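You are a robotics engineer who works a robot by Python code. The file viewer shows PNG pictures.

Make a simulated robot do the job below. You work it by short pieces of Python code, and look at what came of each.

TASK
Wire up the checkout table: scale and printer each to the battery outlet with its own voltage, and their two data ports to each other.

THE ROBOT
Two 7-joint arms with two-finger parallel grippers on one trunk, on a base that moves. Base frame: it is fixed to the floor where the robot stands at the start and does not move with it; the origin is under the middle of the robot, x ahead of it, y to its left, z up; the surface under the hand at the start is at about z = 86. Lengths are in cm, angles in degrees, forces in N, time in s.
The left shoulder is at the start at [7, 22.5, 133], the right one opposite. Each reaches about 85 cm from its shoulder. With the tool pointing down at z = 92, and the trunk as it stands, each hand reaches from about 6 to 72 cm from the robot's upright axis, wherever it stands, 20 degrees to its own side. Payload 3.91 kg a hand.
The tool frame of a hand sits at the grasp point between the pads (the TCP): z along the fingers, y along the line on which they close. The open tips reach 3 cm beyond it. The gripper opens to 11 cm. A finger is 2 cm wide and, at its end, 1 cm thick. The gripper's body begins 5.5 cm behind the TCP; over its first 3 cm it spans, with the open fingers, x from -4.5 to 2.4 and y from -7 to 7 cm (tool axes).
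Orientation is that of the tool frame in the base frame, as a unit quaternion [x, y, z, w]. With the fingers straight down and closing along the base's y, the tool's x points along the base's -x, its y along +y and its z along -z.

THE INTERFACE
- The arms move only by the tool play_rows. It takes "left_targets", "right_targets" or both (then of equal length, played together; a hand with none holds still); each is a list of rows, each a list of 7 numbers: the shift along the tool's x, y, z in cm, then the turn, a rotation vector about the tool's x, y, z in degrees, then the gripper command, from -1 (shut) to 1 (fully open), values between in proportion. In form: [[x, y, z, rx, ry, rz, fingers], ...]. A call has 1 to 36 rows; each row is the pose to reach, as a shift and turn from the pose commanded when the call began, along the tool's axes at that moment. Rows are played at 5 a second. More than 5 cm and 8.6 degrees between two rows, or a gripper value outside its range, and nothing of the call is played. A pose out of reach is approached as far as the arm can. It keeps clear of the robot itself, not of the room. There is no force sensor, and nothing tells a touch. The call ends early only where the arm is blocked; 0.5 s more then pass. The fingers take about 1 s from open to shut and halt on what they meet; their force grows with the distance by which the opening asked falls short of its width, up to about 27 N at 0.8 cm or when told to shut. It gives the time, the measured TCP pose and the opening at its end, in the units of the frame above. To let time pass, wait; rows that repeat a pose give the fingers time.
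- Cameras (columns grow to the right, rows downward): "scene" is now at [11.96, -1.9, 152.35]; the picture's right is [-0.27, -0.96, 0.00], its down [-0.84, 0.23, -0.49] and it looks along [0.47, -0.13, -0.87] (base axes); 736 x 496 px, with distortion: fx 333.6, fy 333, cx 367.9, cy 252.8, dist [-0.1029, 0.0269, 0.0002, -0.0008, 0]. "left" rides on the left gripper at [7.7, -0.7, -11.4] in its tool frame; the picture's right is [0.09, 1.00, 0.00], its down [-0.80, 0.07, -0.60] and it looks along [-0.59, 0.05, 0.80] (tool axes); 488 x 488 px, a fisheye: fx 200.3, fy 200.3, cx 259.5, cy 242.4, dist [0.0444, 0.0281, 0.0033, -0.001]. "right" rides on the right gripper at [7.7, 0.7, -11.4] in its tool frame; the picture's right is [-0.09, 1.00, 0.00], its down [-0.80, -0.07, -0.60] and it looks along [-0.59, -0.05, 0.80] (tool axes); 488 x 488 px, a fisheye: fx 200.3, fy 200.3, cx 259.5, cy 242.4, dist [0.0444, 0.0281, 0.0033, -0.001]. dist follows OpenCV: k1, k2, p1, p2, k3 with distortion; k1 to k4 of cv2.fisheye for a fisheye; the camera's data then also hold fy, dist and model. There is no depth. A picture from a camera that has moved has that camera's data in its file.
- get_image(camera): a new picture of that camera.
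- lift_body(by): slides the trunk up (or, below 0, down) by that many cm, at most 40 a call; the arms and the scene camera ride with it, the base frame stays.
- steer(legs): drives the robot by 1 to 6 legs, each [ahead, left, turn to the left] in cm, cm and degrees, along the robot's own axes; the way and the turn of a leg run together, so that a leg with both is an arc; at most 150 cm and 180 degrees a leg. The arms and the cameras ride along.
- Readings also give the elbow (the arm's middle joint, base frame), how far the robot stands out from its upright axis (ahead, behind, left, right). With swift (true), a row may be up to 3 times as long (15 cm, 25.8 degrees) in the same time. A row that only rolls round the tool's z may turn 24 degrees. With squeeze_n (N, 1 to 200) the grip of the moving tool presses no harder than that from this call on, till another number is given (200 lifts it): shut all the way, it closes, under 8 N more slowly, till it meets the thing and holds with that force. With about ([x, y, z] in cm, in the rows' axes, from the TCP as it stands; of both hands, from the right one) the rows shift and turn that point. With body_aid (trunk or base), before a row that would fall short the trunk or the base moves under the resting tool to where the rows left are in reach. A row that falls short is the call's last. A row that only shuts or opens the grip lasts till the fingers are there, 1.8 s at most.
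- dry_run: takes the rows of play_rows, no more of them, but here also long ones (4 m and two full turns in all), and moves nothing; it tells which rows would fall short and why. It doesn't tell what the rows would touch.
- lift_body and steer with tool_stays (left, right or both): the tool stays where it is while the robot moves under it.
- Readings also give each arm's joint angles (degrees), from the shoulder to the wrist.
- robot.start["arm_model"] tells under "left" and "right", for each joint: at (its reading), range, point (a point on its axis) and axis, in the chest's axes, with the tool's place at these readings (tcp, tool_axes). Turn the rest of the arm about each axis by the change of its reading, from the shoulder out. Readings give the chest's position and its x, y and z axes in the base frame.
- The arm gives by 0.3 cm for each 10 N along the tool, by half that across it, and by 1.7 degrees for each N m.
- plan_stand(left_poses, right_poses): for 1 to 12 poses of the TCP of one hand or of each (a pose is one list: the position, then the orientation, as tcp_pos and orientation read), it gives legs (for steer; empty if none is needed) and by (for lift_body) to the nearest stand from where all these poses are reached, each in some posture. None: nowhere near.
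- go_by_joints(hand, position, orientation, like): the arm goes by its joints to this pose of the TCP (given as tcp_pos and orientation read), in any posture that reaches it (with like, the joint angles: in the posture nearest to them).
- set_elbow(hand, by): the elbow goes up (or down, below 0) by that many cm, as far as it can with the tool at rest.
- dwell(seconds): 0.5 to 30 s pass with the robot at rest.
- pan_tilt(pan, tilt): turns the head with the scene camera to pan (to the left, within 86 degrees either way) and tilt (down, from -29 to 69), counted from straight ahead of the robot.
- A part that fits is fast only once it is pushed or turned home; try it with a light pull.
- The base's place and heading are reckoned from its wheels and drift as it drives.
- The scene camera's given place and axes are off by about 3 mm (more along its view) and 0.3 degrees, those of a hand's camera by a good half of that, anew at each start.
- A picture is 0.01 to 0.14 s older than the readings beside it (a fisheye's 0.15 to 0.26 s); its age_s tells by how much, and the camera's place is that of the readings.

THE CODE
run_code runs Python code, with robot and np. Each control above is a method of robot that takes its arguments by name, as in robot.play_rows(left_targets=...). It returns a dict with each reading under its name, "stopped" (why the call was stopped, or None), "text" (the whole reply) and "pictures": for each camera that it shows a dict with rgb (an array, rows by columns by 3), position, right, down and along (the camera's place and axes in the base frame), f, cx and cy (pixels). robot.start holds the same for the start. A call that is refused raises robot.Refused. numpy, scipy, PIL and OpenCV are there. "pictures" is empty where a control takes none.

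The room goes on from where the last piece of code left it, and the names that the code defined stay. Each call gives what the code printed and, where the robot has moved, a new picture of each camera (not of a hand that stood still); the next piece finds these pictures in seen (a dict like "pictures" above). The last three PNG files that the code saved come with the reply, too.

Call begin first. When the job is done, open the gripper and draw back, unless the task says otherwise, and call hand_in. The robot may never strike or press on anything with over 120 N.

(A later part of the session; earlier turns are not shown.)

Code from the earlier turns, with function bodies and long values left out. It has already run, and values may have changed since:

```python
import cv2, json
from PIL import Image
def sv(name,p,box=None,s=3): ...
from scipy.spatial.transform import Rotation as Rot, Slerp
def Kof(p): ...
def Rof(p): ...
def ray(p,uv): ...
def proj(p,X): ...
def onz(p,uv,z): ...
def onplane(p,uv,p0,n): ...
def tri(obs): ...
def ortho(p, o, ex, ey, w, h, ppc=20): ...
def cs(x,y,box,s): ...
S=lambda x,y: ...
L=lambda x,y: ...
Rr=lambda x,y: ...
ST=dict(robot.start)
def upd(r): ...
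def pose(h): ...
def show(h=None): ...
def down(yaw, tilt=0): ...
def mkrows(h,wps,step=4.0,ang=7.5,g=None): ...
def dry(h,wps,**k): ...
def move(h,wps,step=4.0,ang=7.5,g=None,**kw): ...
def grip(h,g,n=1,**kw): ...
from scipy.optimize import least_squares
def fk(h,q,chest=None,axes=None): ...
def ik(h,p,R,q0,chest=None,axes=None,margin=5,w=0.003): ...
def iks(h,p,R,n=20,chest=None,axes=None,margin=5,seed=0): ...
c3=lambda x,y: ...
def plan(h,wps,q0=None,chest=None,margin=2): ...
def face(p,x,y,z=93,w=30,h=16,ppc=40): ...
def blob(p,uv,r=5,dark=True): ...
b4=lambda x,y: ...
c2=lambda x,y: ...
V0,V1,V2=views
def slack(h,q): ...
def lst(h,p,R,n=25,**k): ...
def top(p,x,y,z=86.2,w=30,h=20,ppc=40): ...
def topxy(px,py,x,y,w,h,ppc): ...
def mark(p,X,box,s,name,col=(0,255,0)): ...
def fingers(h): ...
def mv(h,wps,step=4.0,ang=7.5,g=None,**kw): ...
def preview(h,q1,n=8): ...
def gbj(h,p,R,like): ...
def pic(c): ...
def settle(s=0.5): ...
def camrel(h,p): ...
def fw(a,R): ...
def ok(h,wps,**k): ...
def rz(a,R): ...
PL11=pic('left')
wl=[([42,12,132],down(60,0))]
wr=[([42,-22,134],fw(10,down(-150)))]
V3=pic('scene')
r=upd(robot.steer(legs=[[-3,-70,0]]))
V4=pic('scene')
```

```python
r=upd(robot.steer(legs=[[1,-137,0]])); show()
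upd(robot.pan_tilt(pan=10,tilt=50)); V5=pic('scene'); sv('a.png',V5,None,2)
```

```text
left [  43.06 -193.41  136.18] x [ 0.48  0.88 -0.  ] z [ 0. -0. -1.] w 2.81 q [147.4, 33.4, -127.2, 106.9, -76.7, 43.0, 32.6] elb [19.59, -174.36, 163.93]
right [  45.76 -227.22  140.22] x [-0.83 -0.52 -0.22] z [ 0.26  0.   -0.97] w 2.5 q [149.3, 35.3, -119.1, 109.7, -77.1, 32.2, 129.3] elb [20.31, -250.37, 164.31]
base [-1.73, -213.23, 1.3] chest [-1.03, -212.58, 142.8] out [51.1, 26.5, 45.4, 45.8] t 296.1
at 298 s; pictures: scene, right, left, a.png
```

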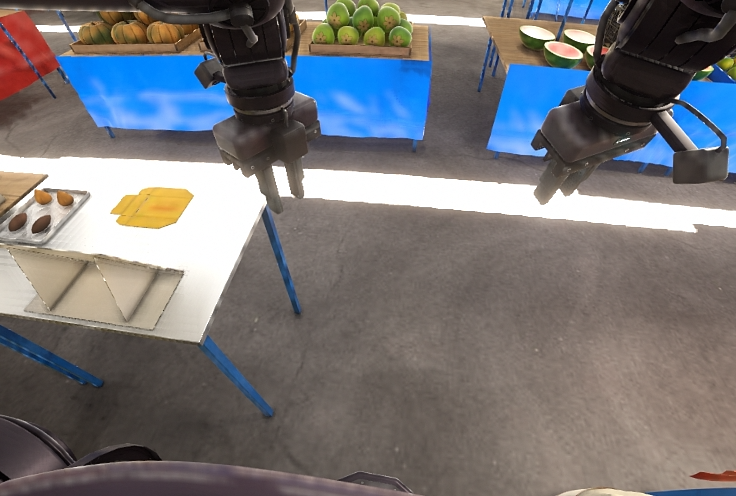

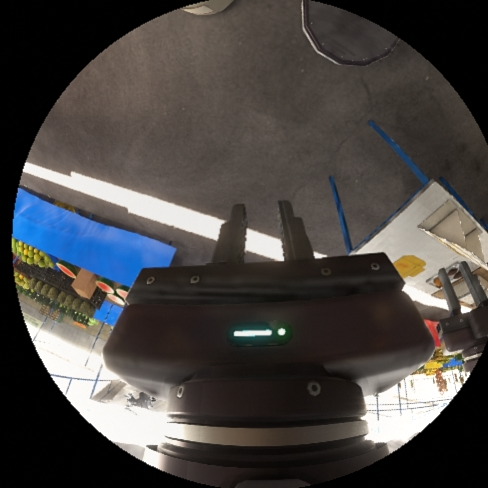

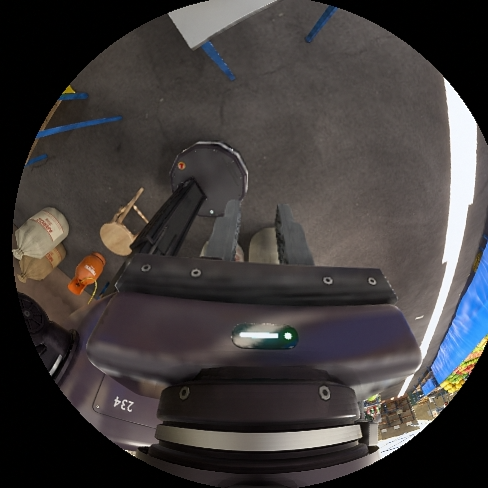

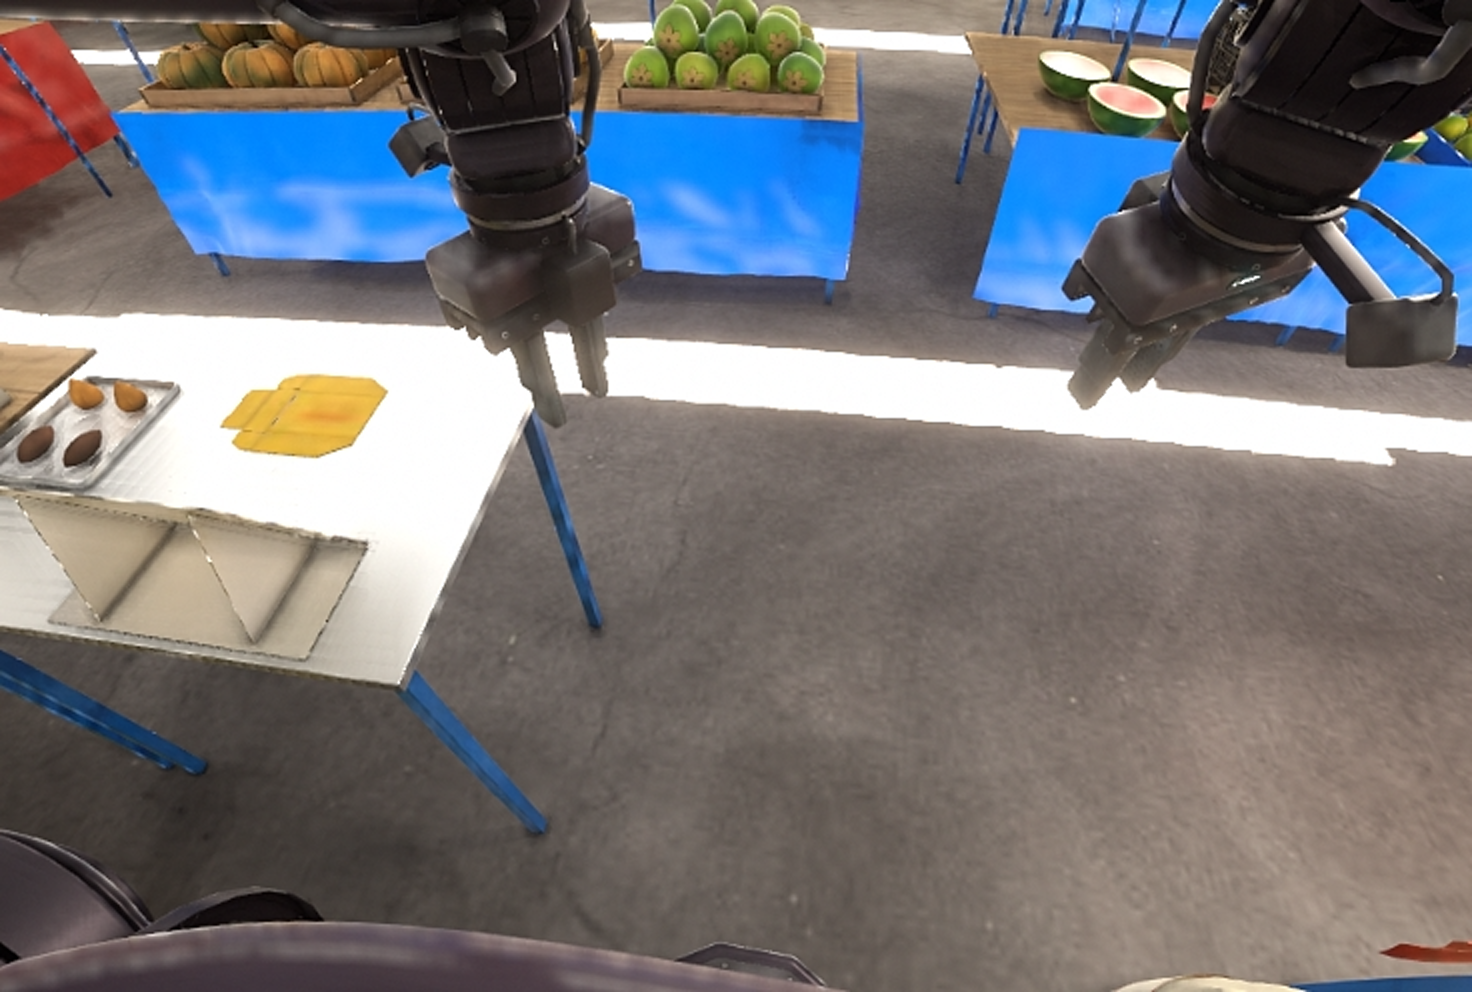

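```python
print(onz(V5,c2(538,832),0),onz(V5,c2(597,627),0),onz(V5,c2(830,302),0))
r=upd(robot.steer(legs=[[80,0,0],[78,0,0],[0,0,90]])); show()
upd(robot.pan_tilt(pan=15,tilt=45)); V6=pic('scene'); sv('a.png',V6,None,2)
```

```text
[  39.41 -158.31    0.  ] [  94.32 -154.32    0.  ] [ 267.1  -200.36    0.  ]
left [ 136.67 -164.94  136.14] x [-0.88  0.48  0.  ] z [-0.  0. -1.] w 2.81 q [147.4, 33.4, -127.2, 106.9, -76.7, 43.0, 32.6] elb [117.76, -189.02, 164.14]
right [ 170.35 -161.93  140.22] x [ 0.52 -0.82 -0.23] z [-0.01  0.26 -0.97] w 2.5 q [149.3, 35.3, -119.1, 109.7, -77.1, 32.2, 129.3] elb [194.0, -186.93, 163.93]
base [155.74, -209.45, 92.0] chest [156.19, -208.87, 142.95] out [51.1, 26.5, 45.3, 46.0] t 313.4
at 314 s; pictures: scene, right, left, a.png
```

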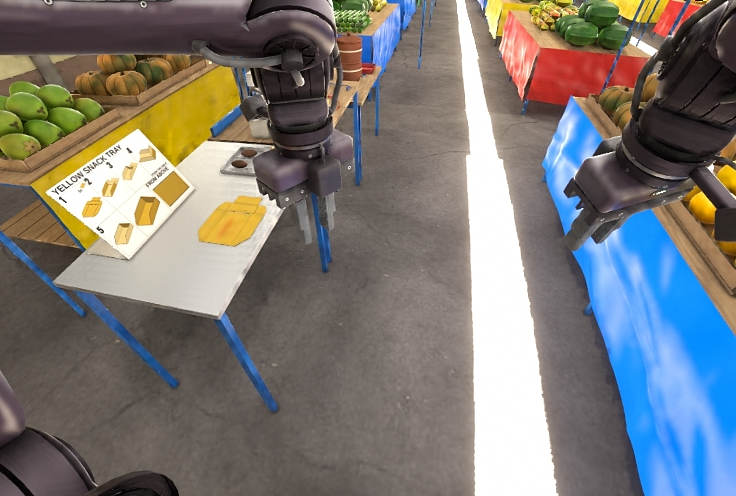

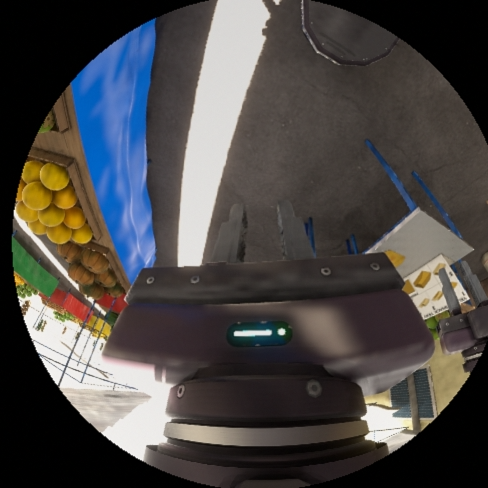

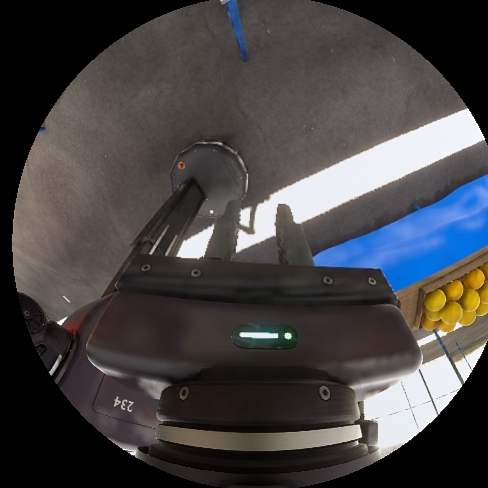

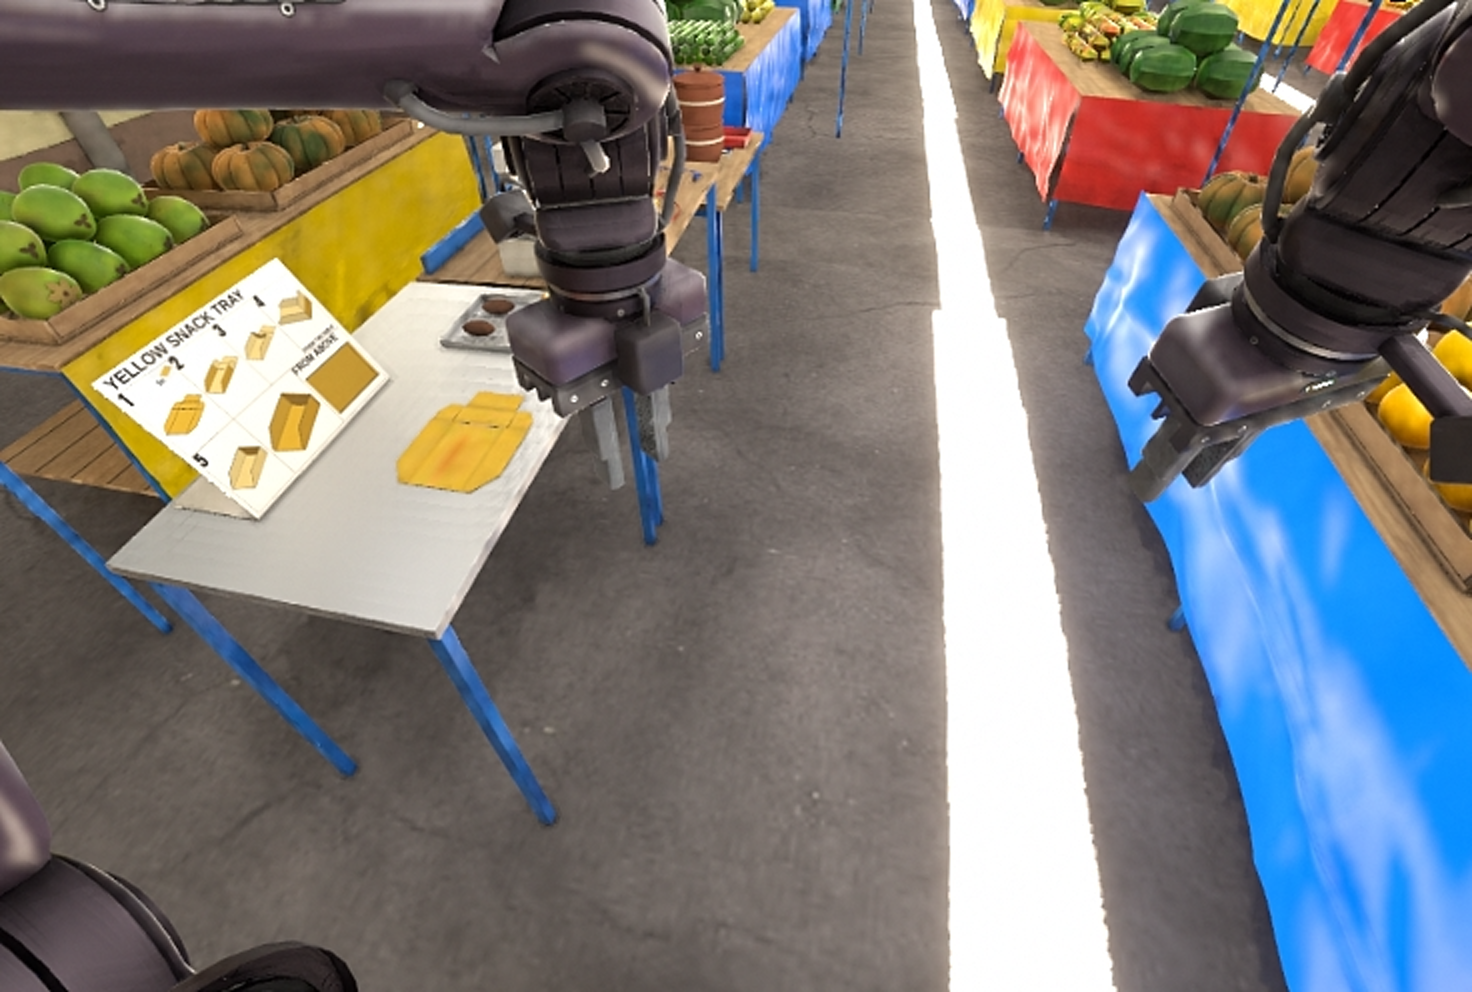

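```python
r=upd(robot.steer(legs=[[100,0,0],[100,0,0],[0,0,92]])); show()
upd(robot.pan_tilt(pan=0,tilt=45)); V7=pic('scene'); sv('a.png',V7,None,2)
```

```text
left [104.92 -32.77 136.11] x [-0.4  -0.92 -0.  ] z [-0.  0. -1.] w 2.81 q [147.4, 33.4, -127.2, 107.0, -76.7, 43.0, 32.6] elb [130.15, -49.66, 164.03]
right [ 98.83   0.53 140.2 ] x [ 0.77  0.59 -0.23] z [-0.26 -0.03 -0.97] w 2.5 q [149.3, 35.3, -119.1, 109.7, -77.1, 32.2, 129.3] elb [122.27, 26.25, 164.41]
base [147.37, -9.18, -172.9] chest [146.9, -9.58, 142.85] out [51.1, 26.5, 45.4, 45.8] t 332.2
at 333 s; pictures: scene, right, left, a.png
```

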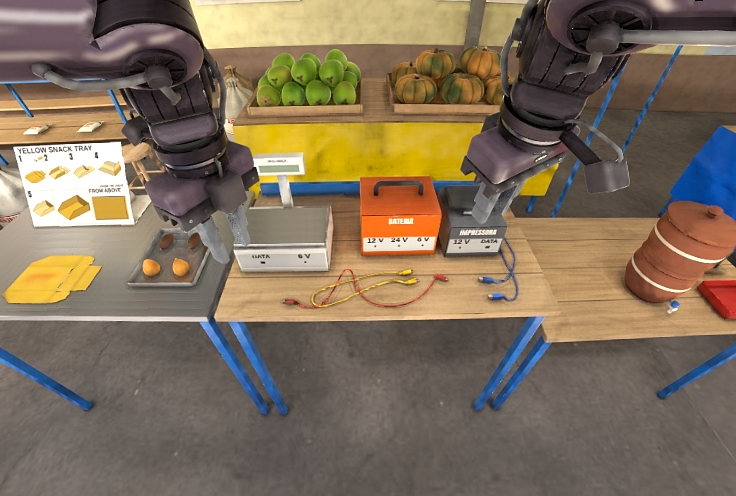

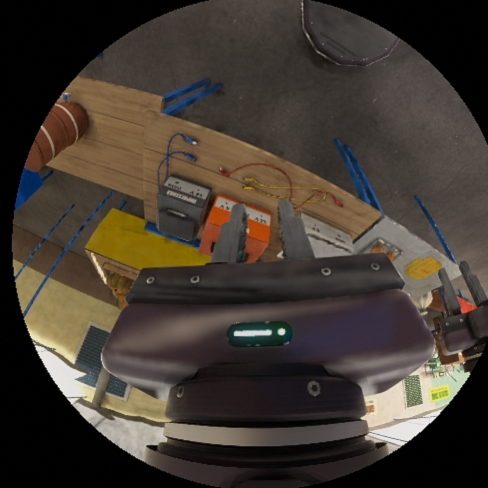

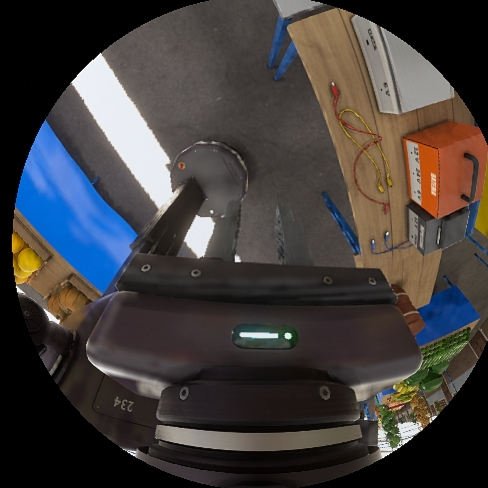

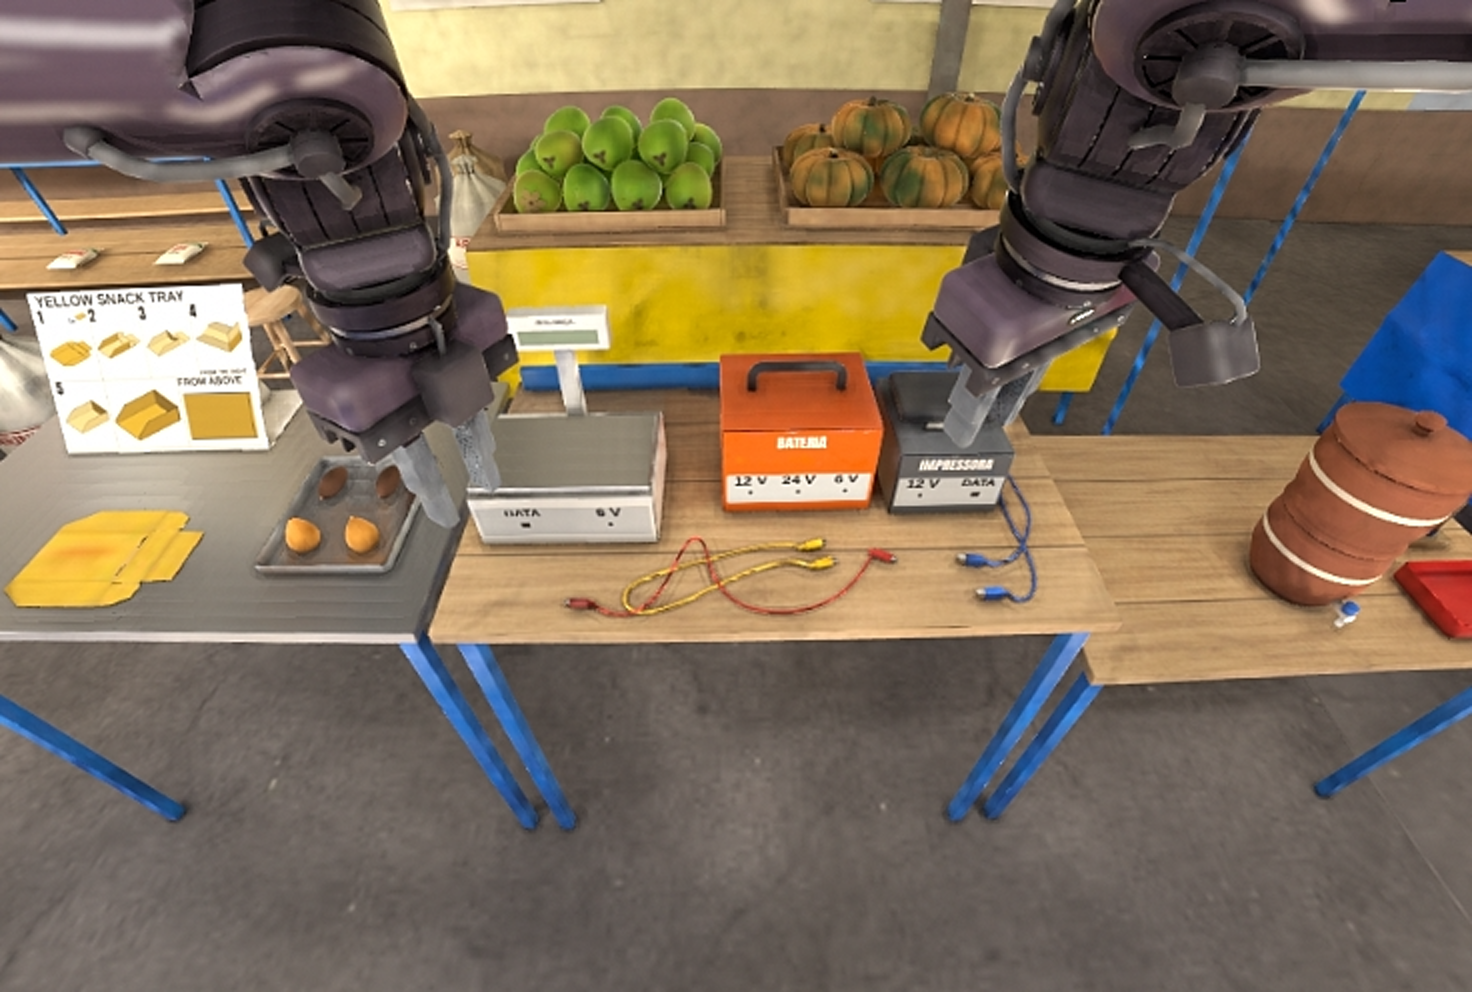

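```python
def cV(x,y,z): return onz(V7,c2(x,y),z)
for n,uv in dict(sd=(526,524),s6=(610,524),b12=(751,492),b24=(798,492),b6=(844,491),p12=(921,494),pd=(975,494)).items(): print(n,cV(*uv,90.4))
for n,uv in dict(y1=(820,563),y2=(812,545),r1=(882,555),r2=(578,603),bl1=(972,559),bl2=(993,593),tl=(433,636),tr=(1120,624)).items(): print(n,cV(*uv,86.5))
print('legs',cV(568,826,0),cV(955,818,0))
def goto(x,y,hd):
    X,Y,H=ST['robot x, y, heading']; d=Rot.from_euler('z',-H,degrees=True).apply([x-X,y-Y,0]); t=(hd-H+180)%360-180
    legs=[[float(d[0]),float(d[1]),0.]]+([[0,0,float(t)]] if abs(t)>0.5 else [])
    return upd(robot.steer(legs=legs))
```

```text
sd [ 68.87 -51.59  90.4 ]
s6 [ 67.25 -38.71  90.4 ]
b12 [ 57.64 -18.17  90.4 ]
b24 [ 56.71 -10.74  90.4 ]
b6 [55.57 -3.43 90.4 ]
p12 [54.72  8.9  90.4 ]
pd [53.61 17.69 90.4 ]
y1 [67.75 -6.49 86.5 ]
y2 [64.24 -7.86 86.5 ]
r1 [65.    2.96 86.5 ]
r2 [ 79.62 -40.81  86.5 ]
bl1 [64.17 16.88 86.5 ]
bl2 [70.52 19.23 86.5 ]
tl [ 87.97 -59.6   86.5 ]
tr [74.21 37.25 86.5 ]
legs [ 84.23 -57.8    0.  ] [71.25 34.57  0.  ]
at 333 s; pictures: none, as the robot has not moved
```

```python
goto(111,14,188); upd(robot.lift_body(by=-8)); upd(robot.pan_tilt(pan=15,tilt=55)); show()
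N=8.0
lst('left',[60,-17.7,93],down(N,-30)); lst('left',[57,9.3,93],down(N,-30)); lst('left',[68,-8,89.3],down(N-80,-30));
```

```text
left [ 68.95 -10.26 128.18] x [-0.38 -0.92 -0.  ] z [-0.  0. -1.] w 2.81 q [147.4, 33.3, -127.3, 106.9, -76.7, 43.0, 32.5] elb [94.81, -26.27, 156.07]
right [ 62.38  23.04 132.21] x [ 0.76  0.61 -0.23] z [-0.26 -0.03 -0.97] w 2.5 q [149.3, 35.3, -119.2, 109.7, -77.0, 32.2, 129.3] elb [84.99, 48.77, 156.51]
base [110.98, 13.73, -171.9] chest [110.55, 13.79, 134.89] out [51.1, 26.5, 45.3, 45.9] t 339.8
left [60, -17.7, 93]
   [  74.   53. -105.   97.  -38.  -31.  122.] 42 [ 91.79 -34.58 128.89]
   [ 11.  30. -15.  96. -45. -59.  67.] 39 [102.59 -24.81 109.43]
   [ 21.  43. -34.  95. -48. -51.  87.] 36 [100.15 -30.15 114.22]
   [  2.   7.   1.  98. -19. -69.  20.] 30 [104.77 -13.41 105.17]
   [  88.   48. -124.   97.  -33.  -27.  132.] 23 [ 89.16 -33.44 132.94]
   [  2.  -6.   5.  99.   9. -70. -15.] 17 [103.88  -7.   105.11]
   [  3. -12.   7.  98.  21. -69. -31.] 11 [102.73  -4.25 105.63]
left [57, 9.3, 93]
   [ 34.   9. -56.  81. -31. -73.  86.] 32 [ 90.25 -15.22 110.76]
   [ 28.   7. -53.  83. -10. -75.  63.] 30 [ 92.75 -13.85 108.91]
   [ 20.  -1. -49.  81.  28. -74.  21.] 22 [ 95.49  -9.35 107.22]
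   [  72.    8. -101.   76.  -58.  -41.  151.] 21 [ 79.45 -15.5  125.17]
   [ 17.  -7. -45.  79.  44. -69.   1.] 16 [ 96.53  -5.71 107.06]
   [  79.    4. -111.   76.  -56.  -34.  159.] 13 [ 78.24 -14.08 128.5 ]
   [ 13. -18. -35.  76.  56. -60. -20.] 5 [ 97.9   -0.34 107.82]
left [68, -8, 89.3]
   [ 34.  48. -55.  90. -60.  -9.  31.] 24 [ 97.5  -32.32 117.91]
   [  85.   47. -129.   96.  -23.    9.   57.] 18 [ 89.04 -33.22 131.77]
   [ 24.  42. -38.  89. -68. -17.  24.] 16 [ 99.11 -29.79 114.24]
   [ 18.  34. -24.  87. -76. -25.  19.] 8 [100.13 -26.6  111.2 ]
   [ 16.  30. -19.  86. -79. -29.  17.] 5 [100.37 -25.24 110.21]
   [  10.  -18.   11.   89.   66. -102. -154.] 5 [ 99.34  -1.6  106.98]
at 340 s; pictures: scene, right, left
```

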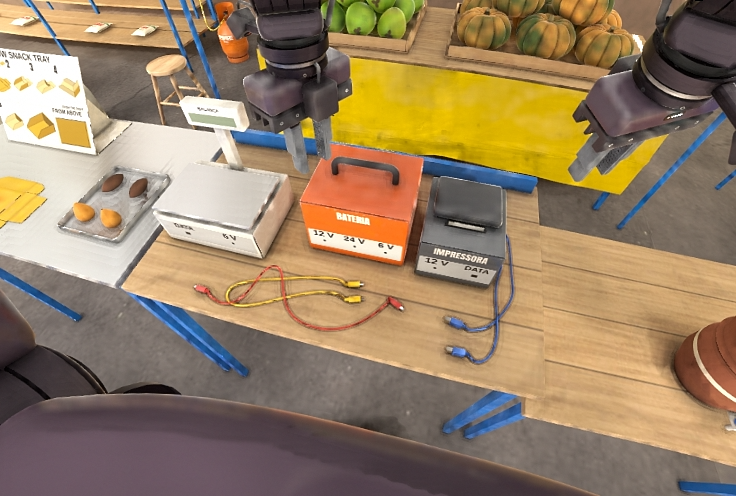

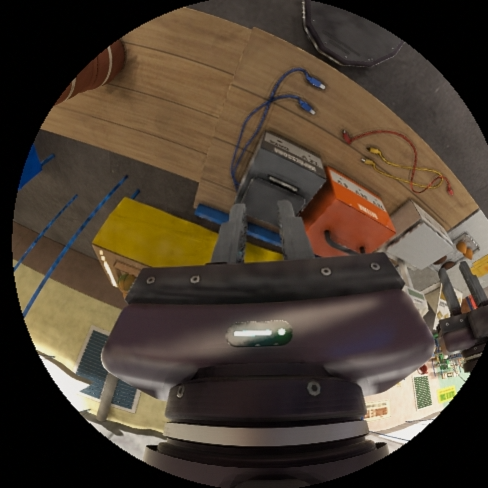

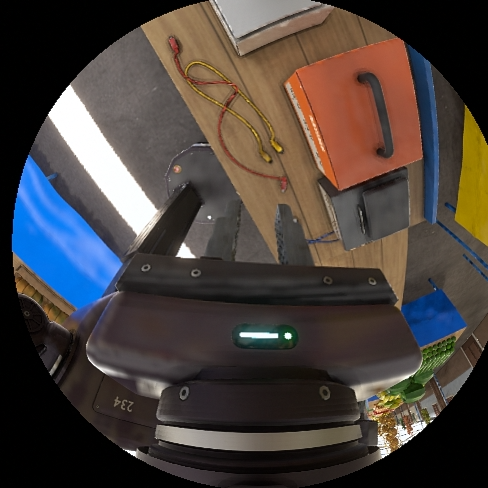

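```python
nv=np.array([np.cos(np.radians(N)),np.sin(np.radians(N)),0]); tv=np.array([-nv[1],nv[0],0]); uz=np.array([0,0,1.])
RI=down(N,-30)
b12=np.array([57.6,-18.2,90.4])
w=[([72,-14,118],down(-50,-10)),(b12+nv*10+uz*9,RI)]
print(ok('left',w)); r=mv('left',w,step=3,g=0.2); settle(); show('left')
CAL=[pic('left')]
sv('a.png',CAL[0],(60,60,470,290),3.5)
```

```text
every row is in reach
left [ 67.57 -16.89  99.34] x [ 0.86  0.12 -0.5 ] z [-0.49 -0.07 -0.87] w 6.59 q [97.5, 62.1, -124.2, 120.4, -43.7, -34.0, 136.5] elb [95.4, -37.21, 135.53]
base [110.98, 13.73, -171.9] chest [110.59, 13.76, 134.47] out [50.3, 26.5, 56.0, 45.8] t 344.4
at 344 s; pictures: scene, left, a.png
```

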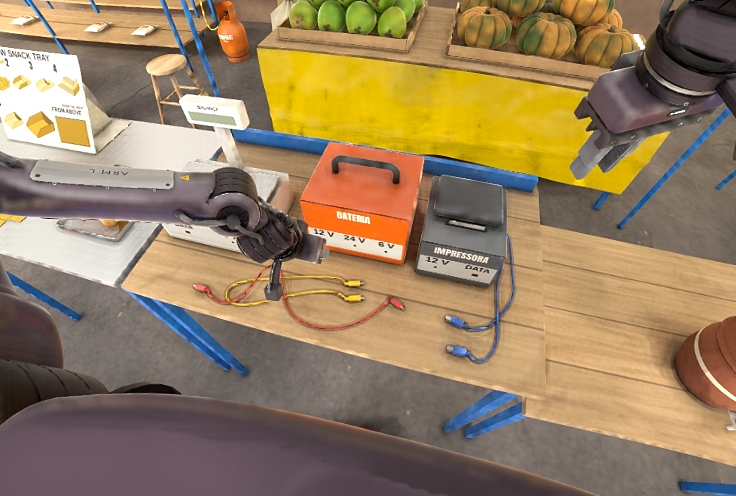

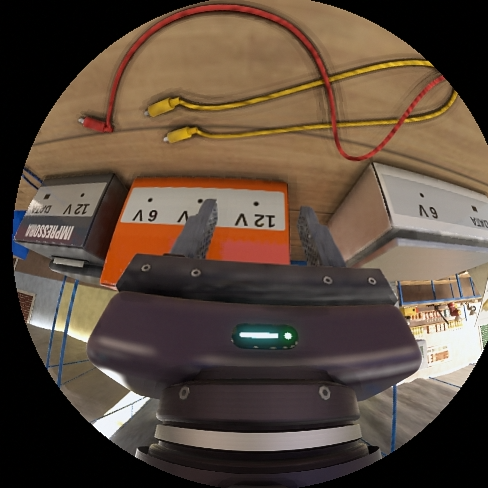

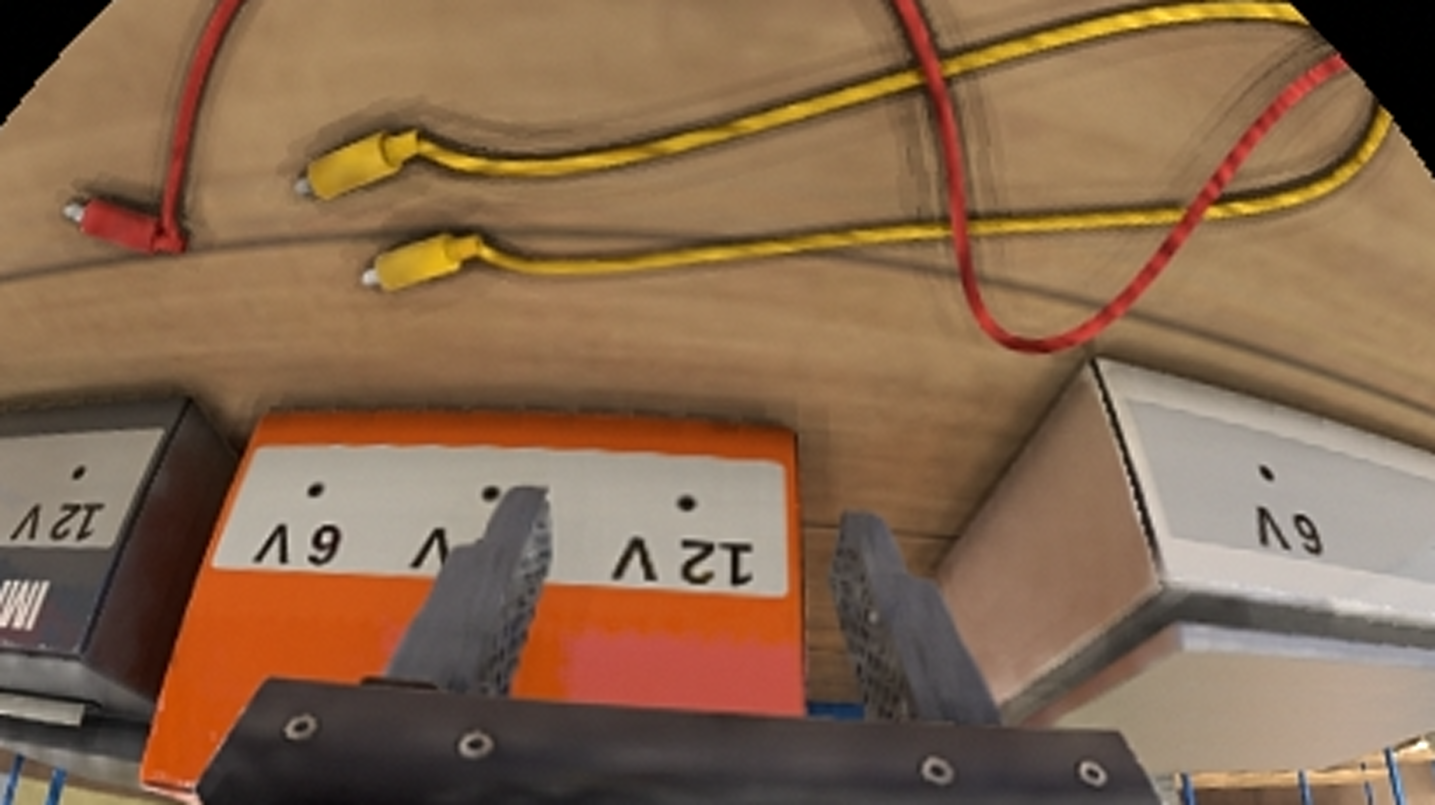

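```python
for t,n_,z in [(0,6,6),(5,6.5,10),(10,6,4.5),(15,6,7),(21,8,5),(27,7,7),(33,7,5)]:
    mv('left',[(b12+nv*n_+tv*t+uz*z,RI)],step=2.5,g=0.6); settle(); CAL.append(pic('left'))
show('left')
def fitport(X0,pics,r=4,it=2,thr=0.62):
    X=np.array(X0,float)
    for k in range(it):
        obs=[]
        for p in pics:
            uv=proj(p,X)
            if np.hypot(uv[0]-259.5,uv[1]-242.4)>190 or uv[1]>250: continue
            try: c=blob(p,uv,r+2 if k==0 else r)
            except Exception: continue
            g=p['rgb'].astype(float).mean(2); u,v=int(round(c[0])),int(round(c[1])); w=g[v-r-1:v+r+2,u-r-1:u+r+2]
            ring=np.r_[w[0],w[-1],w[:,0],w[:,-1]]
            if ring.min()<0.72*np.median(ring) or w.min()>thr*np.median(ring): continue
            obs.append((p,c))
        if len(obs)<2: return X,None,obs
        X,e=tri(obs)
    return X,e,obs
PORT={}
for n,X0 in dict(b12=b12,b24=b12+7.55*tv,b6=b12+15.1*tv,p12=[54.7,8.9,90.4]).items():
    X,e,o=fitport(X0,CAL); PORT[n]=X; print(n,X,e)
ims=[mark(p,np.array(list(PORT.values())),(100,140,420,270),2.4,None) for p in CAL]
Image.fromarray(np.vstack([np.hstack(ims[i:i+2]) for i in range(0,8,2)])).save('a.png')
```

```text
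left [59.87 15.43 95.33] x [ 0.86  0.12 -0.5 ] z [-0.49 -0.07 -0.87] w 8.78 q [71.8, -0.8, -97.8, 76.1, -68.7, -44.8, 161.3] elb [78.65, -10.7, 125.29]
base [110.98, 13.73, -171.9] chest [110.51, 13.84, 134.82] out [52.9, 26.5, 27.9, 46.1] t 356.9
b12 [ 58.11 -17.84  90.19] [0.54, 0.85, 1.4, 0.1, 0.13, 0.37, 0.57]
b24 [ 57.02 -10.41  90.23] [1.31, 0.2, 0.34, 0.64, 0.07]
b6 [55.91 -3.   90.28] [0.56, 0.91, 1.26, 0.33, 0.17, 0.78, 0.08]
p12 [55.68  8.87 90.39] [0.37, 1.0, 0.74, 0.26, 1.15]
at 357 s; pictures: scene, left, a.png
```

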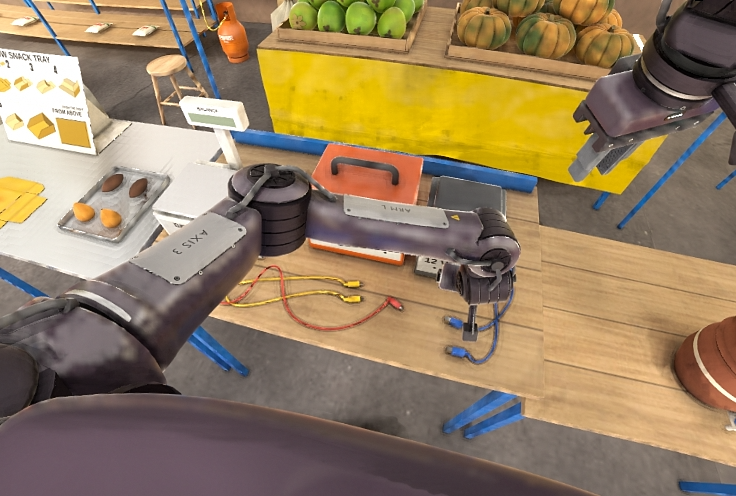

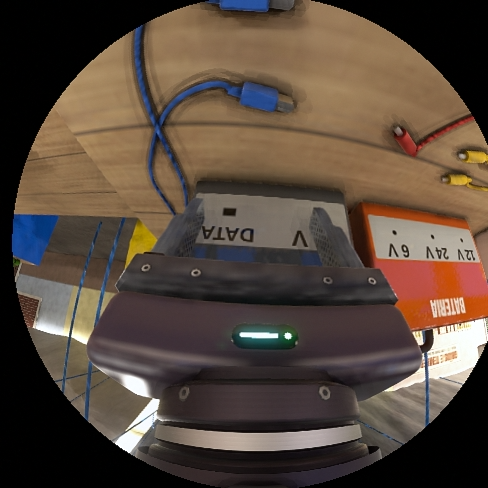

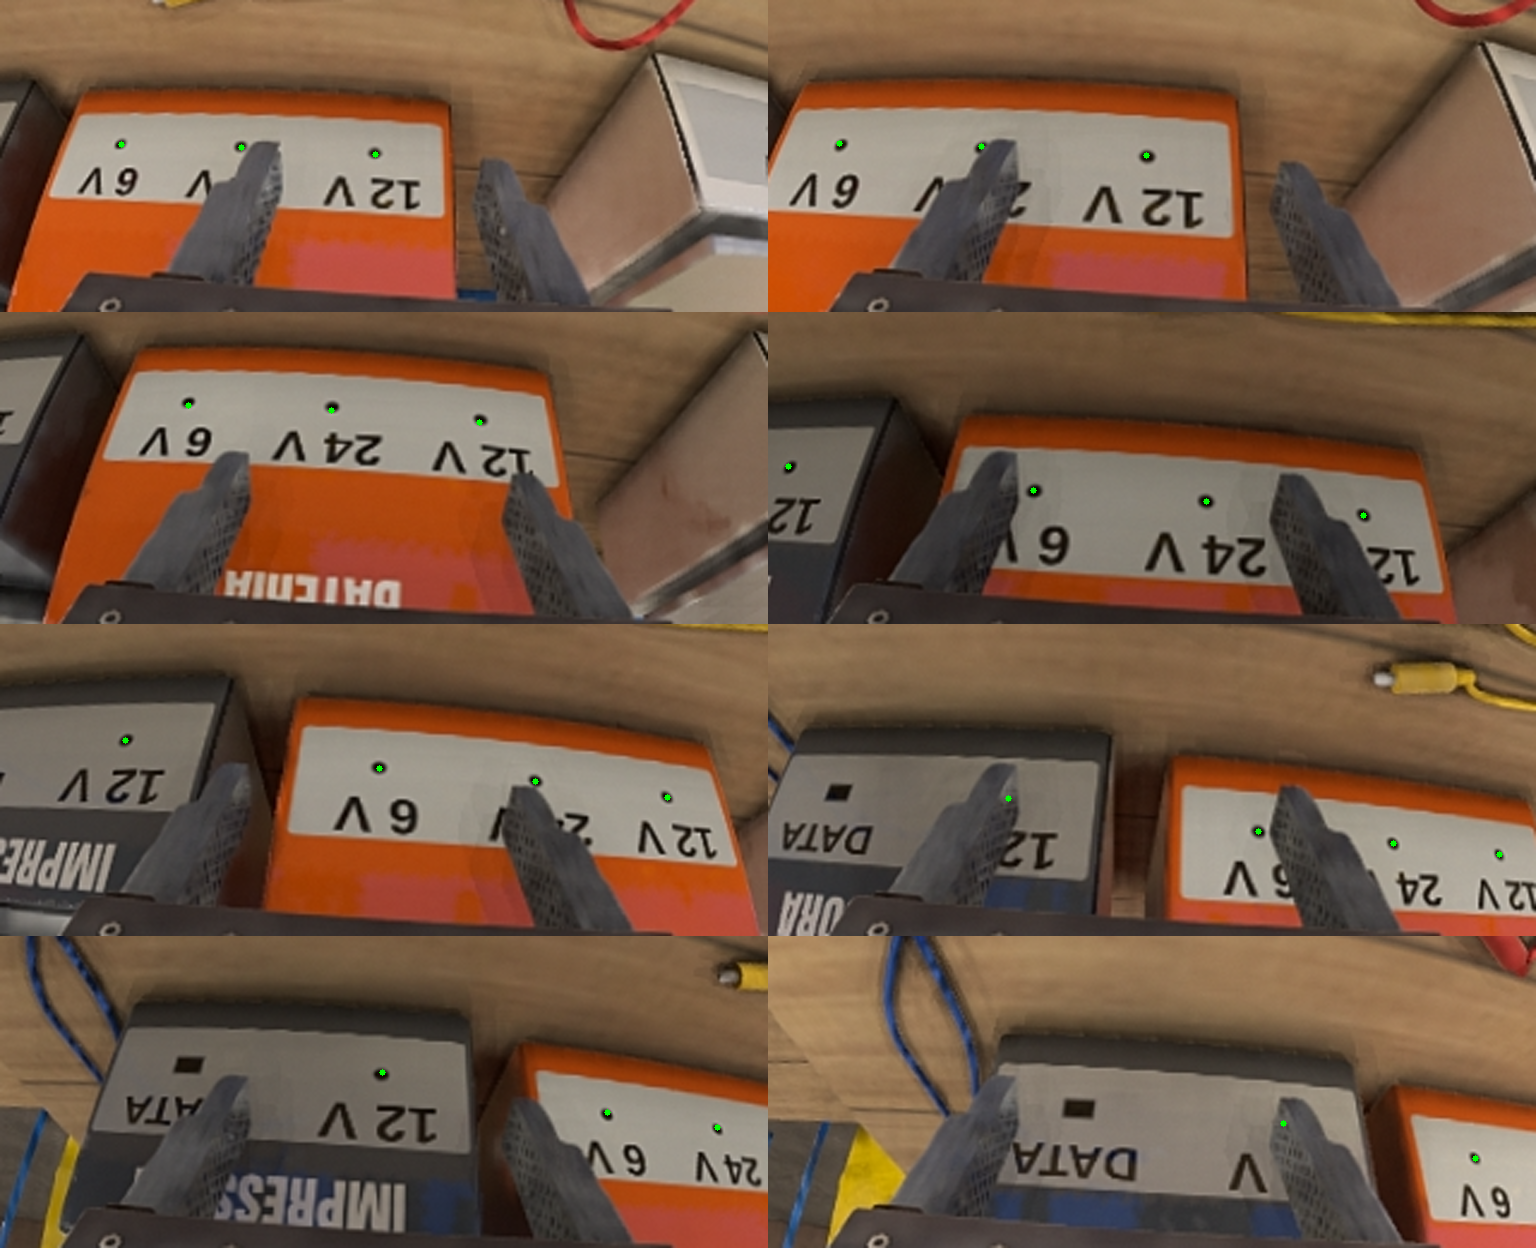

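```python
OBS={}
for n,X0,r_ in [('b12',PORT['b12'],4),('b24',PORT['b24'],4),('b6',PORT['b6'],4),('p12',PORT['p12'],4),('pd',[54.6,17.7,90.4],8)]:
    X,e,o=fitport(X0,CAL,r=r_); PORT[n]=X; OBS[n]=o; print(n,X,e)
def pert(p,d):
    q=dict(p); q['position']=p['position']+d[:3]; Rd=Rot.from_rotvec(d[3:6],degrees=True)
    for k in('right','down','along'): q[k]=Rd.apply(p[k])
    return q
def bundle(OBS,pics,X0,sp=0.05,sr=0.1,spx=0.12):
    names=list(OBS); idx={id(p):i for i,p in enumerate(pics)}; n=len(names)
    def f(v):
        X=v[:3*n].reshape(n,3); D=v[3*n:].reshape(-1,6); Q=[pert(p,d) for p,d in zip(pics,D)]; res=[]
        for j,nm in enumerate(names):
            for p,c in OBS[nm]: res+=list((proj(Q[idx[id(p)]],X[j])-c)/spx)
        return np.r_[res,(D[:,:3]/sp).ravel(),(D[:,3:]/sr).ravel()]
    s=least_squares(f,np.r_[np.array([X0[k] for k in names]).ravel(),np.zeros(6*len(pics))])
    D=s.x[3*n:].reshape(-1,6); m=len(s.fun)-6*len(pics)
    print('rms px',np.sqrt(np.mean(s.fun[:m]**2))*spx); print(D)
    return dict(zip(names,s.x[:3*n].reshape(n,3))),[pert(p,d) for p,d in zip(pics,D)]
PORT2,CAL2=bundle(OBS,CAL,PORT); print(PORT2)
def nrm(a,b):
    t=b-a; t[2]=0; t/=np.linalg.norm(t); return np.array([t[1],-t[0],0]),t
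nB,tB=nrm(PORT2['b12'],PORT2['b6']); nP,tP=nrm(PORT2['p12'],PORT2['pd'])
print(np.degrees(np.arctan2(nB[1],nB[0])),np.degrees(np.arctan2(nP[1],nP[0])))
def fview(p,X,t,w=8,h=7,ppc=60,up=1.5): return ortho(p,X+uz*up,t,-uz,w,h,ppc)
Image.fromarray(np.vstack([np.hstack([fview(CAL2[1],PORT2['b12'],tB),fview(CAL2[4],PORT2['b6'],tB),fview(CAL2[6],PORT2['p12'],tP)]),np.hstack([fview(CAL2[7],PORT2['pd'],tP),fview(CAL2[7],PORT2['pd'],tP,3.2,2.8,150,0),fview(CAL2[3],PORT2['b24'],tB,3.2,2.8,150,0)])])).save('a.png')
```

```text
b12 [ 58.11 -17.84  90.19] [0.54, 0.85, 1.4, 0.1, 0.13, 0.37, 0.57]
b24 [ 57.02 -10.41  90.23] [1.31, 0.2, 0.34, 0.64, 0.07]
b6 [55.91 -3.   90.28] [0.56, 0.91, 1.26, 0.33, 0.17, 0.78, 0.08]
p12 [55.68  8.87 90.39] [0.37, 1.0, 0.74, 0.26, 1.15]
pd [54.24 17.73 90.39] [0.55, 0.25, 0.79, 0.25]
rms px 0.02439815979725494
[[-0.03 -0.04  0.01 -0.07  0.03  0.08]
 [ 0.05  0.02 -0.02  0.04 -0.06 -0.04]
 [-0.11  0.    0.03 -0.03  0.16  0.01]
 [ 0.03  0.    0.   -0.05 -0.03 -0.04]
 [-0.   -0.    0.01  0.06  0.03  0.07]
 [ 0.05  0.02  0.02  0.04 -0.01  0.03]
 [ 0.03  0.   -0.05  0.01 -0.09 -0.04]
 [-0.02 -0.01 -0.    0.03  0.02  0.  ]]
{'b12': array([ 58.08, -17.87,  90.17]), 'b24': array([ 56.98, -10.43,  90.21]), 'b6': array([55.87, -3.01, 90.26]), 'p12': array([55.57,  8.89, 90.34]), 'pd': array([54.26, 17.74, 90.39])}
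8.438039394590257 8.471760760949227
at 357 s; pictures: a.png
```

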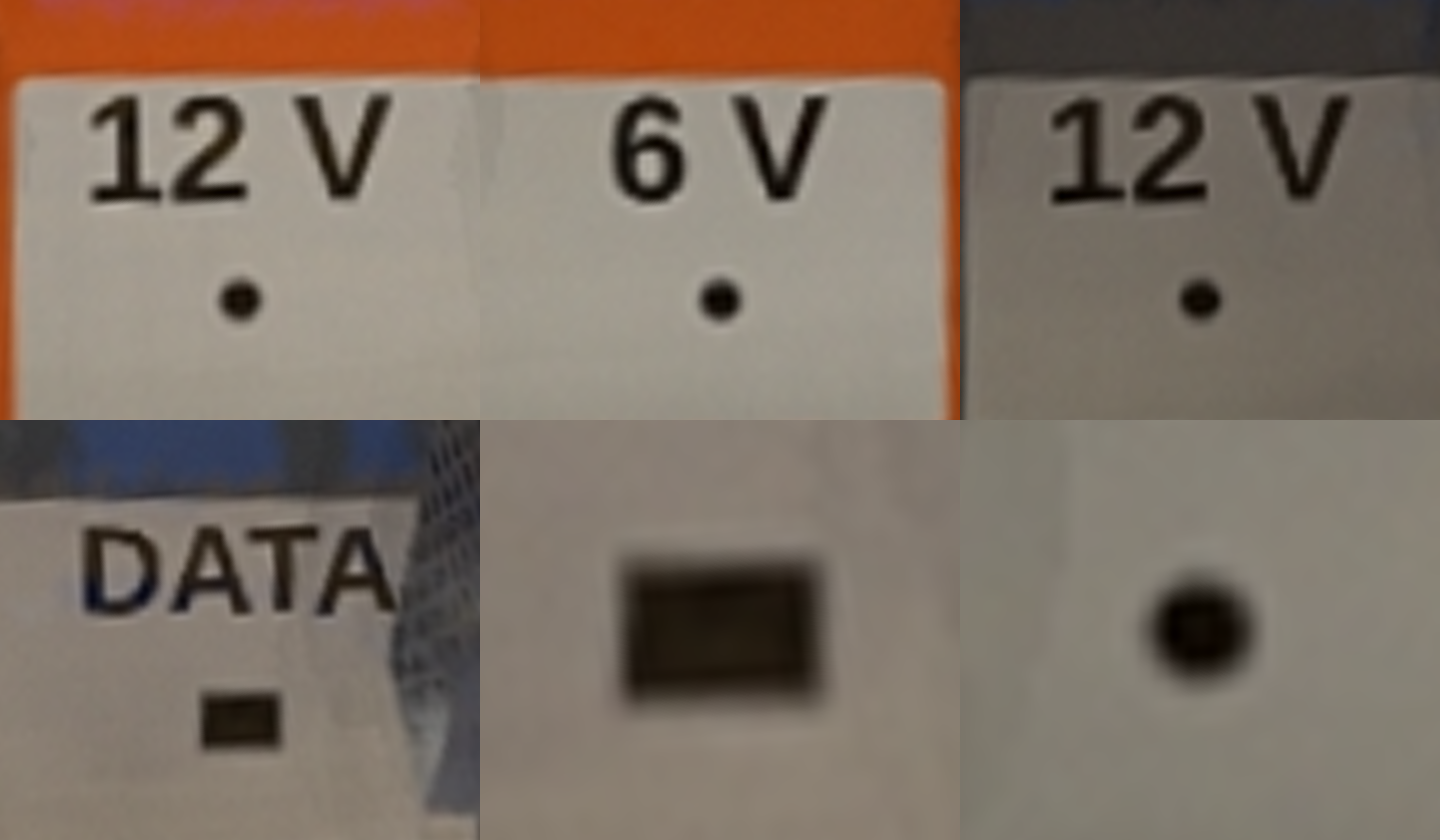

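```python
PORT=PORT2
def topw(p,X,z=86.5,w=14,h=14,ppc=60): return ortho(p,[X[0],X[1],z],[0,1,0],[1,0,0],w,h,ppc)
def topwxy(px,py,X,w=14,h=14,ppc=60): return np.array([X[0]+(py-h*ppc/2)/ppc,X[1]+(px-w*ppc/2)/ppc])
def gpose(C,hd,ztip,tilt=-30,back=0.1):
    R=down(hd-180,tilt); d=np.array([np.cos(np.radians(hd)),np.sin(np.radians(hd)),0])
    F=np.array([C[0],C[1],ztip])-back*d
    return F-3*R.as_matrix()[:,2],R
C=np.array([64.4,-7.7]); pg,Rg=gpose(C,119,86.7)
w=[([66,5,103],down(-10,-30)),(pg+[1.5,0,12],Rg),(pg+[1,0,7],Rg)]
print(ok('left',w)); r=mv('left',w,step=3,g=-0.45); settle(); show('left')
G1=pic('left'); sv('a.png',topw(G1,C),None,1)
```

```text
every row is in reach
left [66.15 -9.03 96.3 ] x [ 0.42 -0.76 -0.5 ] z [-0.24  0.44 -0.86] w 3.05 q [76.4, 58.7, -103.7, 104.0, -39.6, 1.1, 61.4] elb [94.55, -36.18, 130.85]
base [110.98, 13.73, -171.9] chest [110.54, 13.67, 135.25] out [52.6, 26.5, 54.5, 45.9] t 361.3
at 361 s; pictures: scene, left, a.png
```

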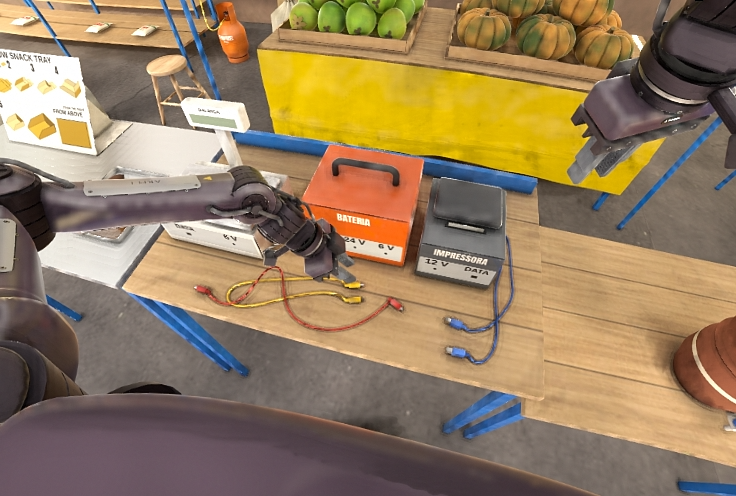

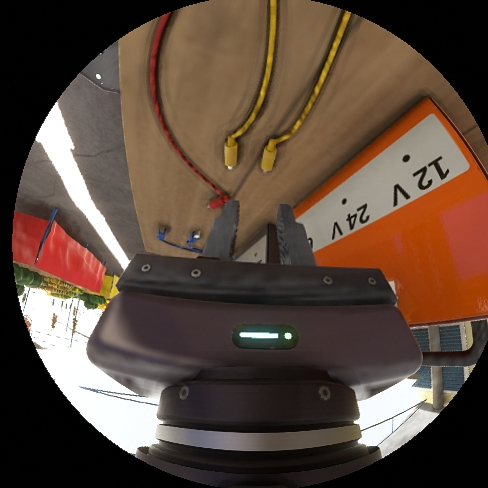

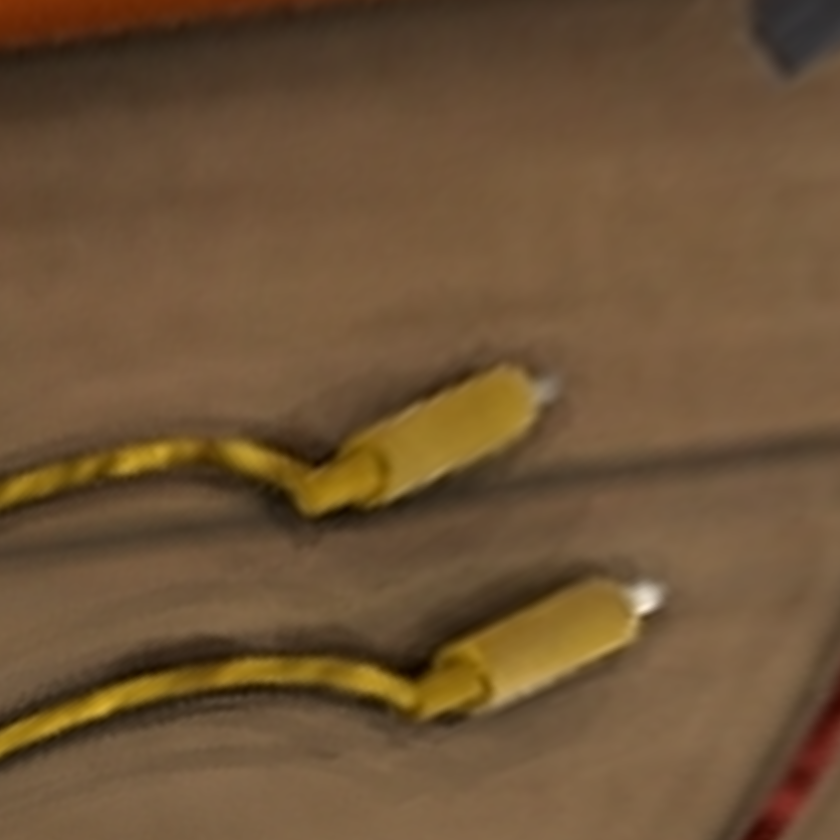

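```python
def plugpts(C,d,kind='dc'):
    C=np.array(C,float); d=np.array(d,float); d/=np.linalg.norm(d); s=np.cross(uz,d); s/=np.linalg.norm(s); u=np.cross(d,s)
    L,a,b,tl,ta,tb=PLUG[kind]; segs=[]
    def box(x0,x1,a,b,round_=False):
        if round_: cs_=[(a*np.cos(t),b*np.sin(t)) for t in np.linspace(0,2*np.pi,13)[:-1]]
        else: cs_=[(a,b),(-a,b),(-a,-b),(a,-b)]
        for i in range(len(cs_)):
            p,q=cs_[i],cs_[(i+1)%len(cs_)]
            for x in(x0,x1): segs.append((C+d*x+s*p[0]+u*p[1],C+d*x+s*q[0]+u*q[1]))
            if not round_: segs.append((C+d*x0+s*p[0]+u*p[1],C+d*x1+s*p[0]+u*p[1]))
    box(-L/2,L/2,a,b); box(L/2,L/2+tl,ta,tb,kind=='dc'); segs.append((C-d*(L/2+0.9),C+d*(L/2+tl)))
    return segs
PLUG={'dc':(2.6,0.65,0.65,0.95,0.28,0.28),'data':(2.6,0.7,0.7,1.2,0.6,0.42)}
def crop(p,X,half=30,s=10,segs=None,pts=None,gain=1.0):
    u,v=np.round(proj(p,X)).astype(int); im=np.pad(p['rgb'],((100,100),(100,100),(0,0)))[v+100-half:v+100+half,u+100-half:u+100+half]
    im=cv2.resize(np.clip(im*gain,0,255).astype(np.uint8),None,fx=s,fy=s,interpolation=cv2.INTER_CUBIC).copy()
    tf=lambda Y:tuple(int(round(k)) for k in (proj(p,Y)-[u-half,v-half]+.5)*s-.5)
    for a,b in (segs or []): cv2.line(im,tf(a),tf(b),(0,255,255),1,cv2.LINE_AA)
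    for a in (pts if pts is not None else []): cv2.circle(im,tf(a),3,(255,0,255),-1)
    return im
def hd2d(h,pitch=0): return np.array([np.cos(np.radians(h))*np.cos(np.radians(pitch)),np.sin(np.radians(h))*np.cos(np.radians(pitch)),np.sin(np.radians(pitch))])
C=np.array([64.68,-7.37,86.5]); sg=plugpts(C,hd2d(115.4))
ps=[CAL2[0],CAL2[2],CAL2[5],G1]
Image.fromarray(np.vstack([np.hstack([crop(p,C,25,8,sg) for p in ps]),np.hstack([crop(p,C,25,8) for p in ps])])).save('a.png')
```

```text
at 361 s; pictures: a.png
```

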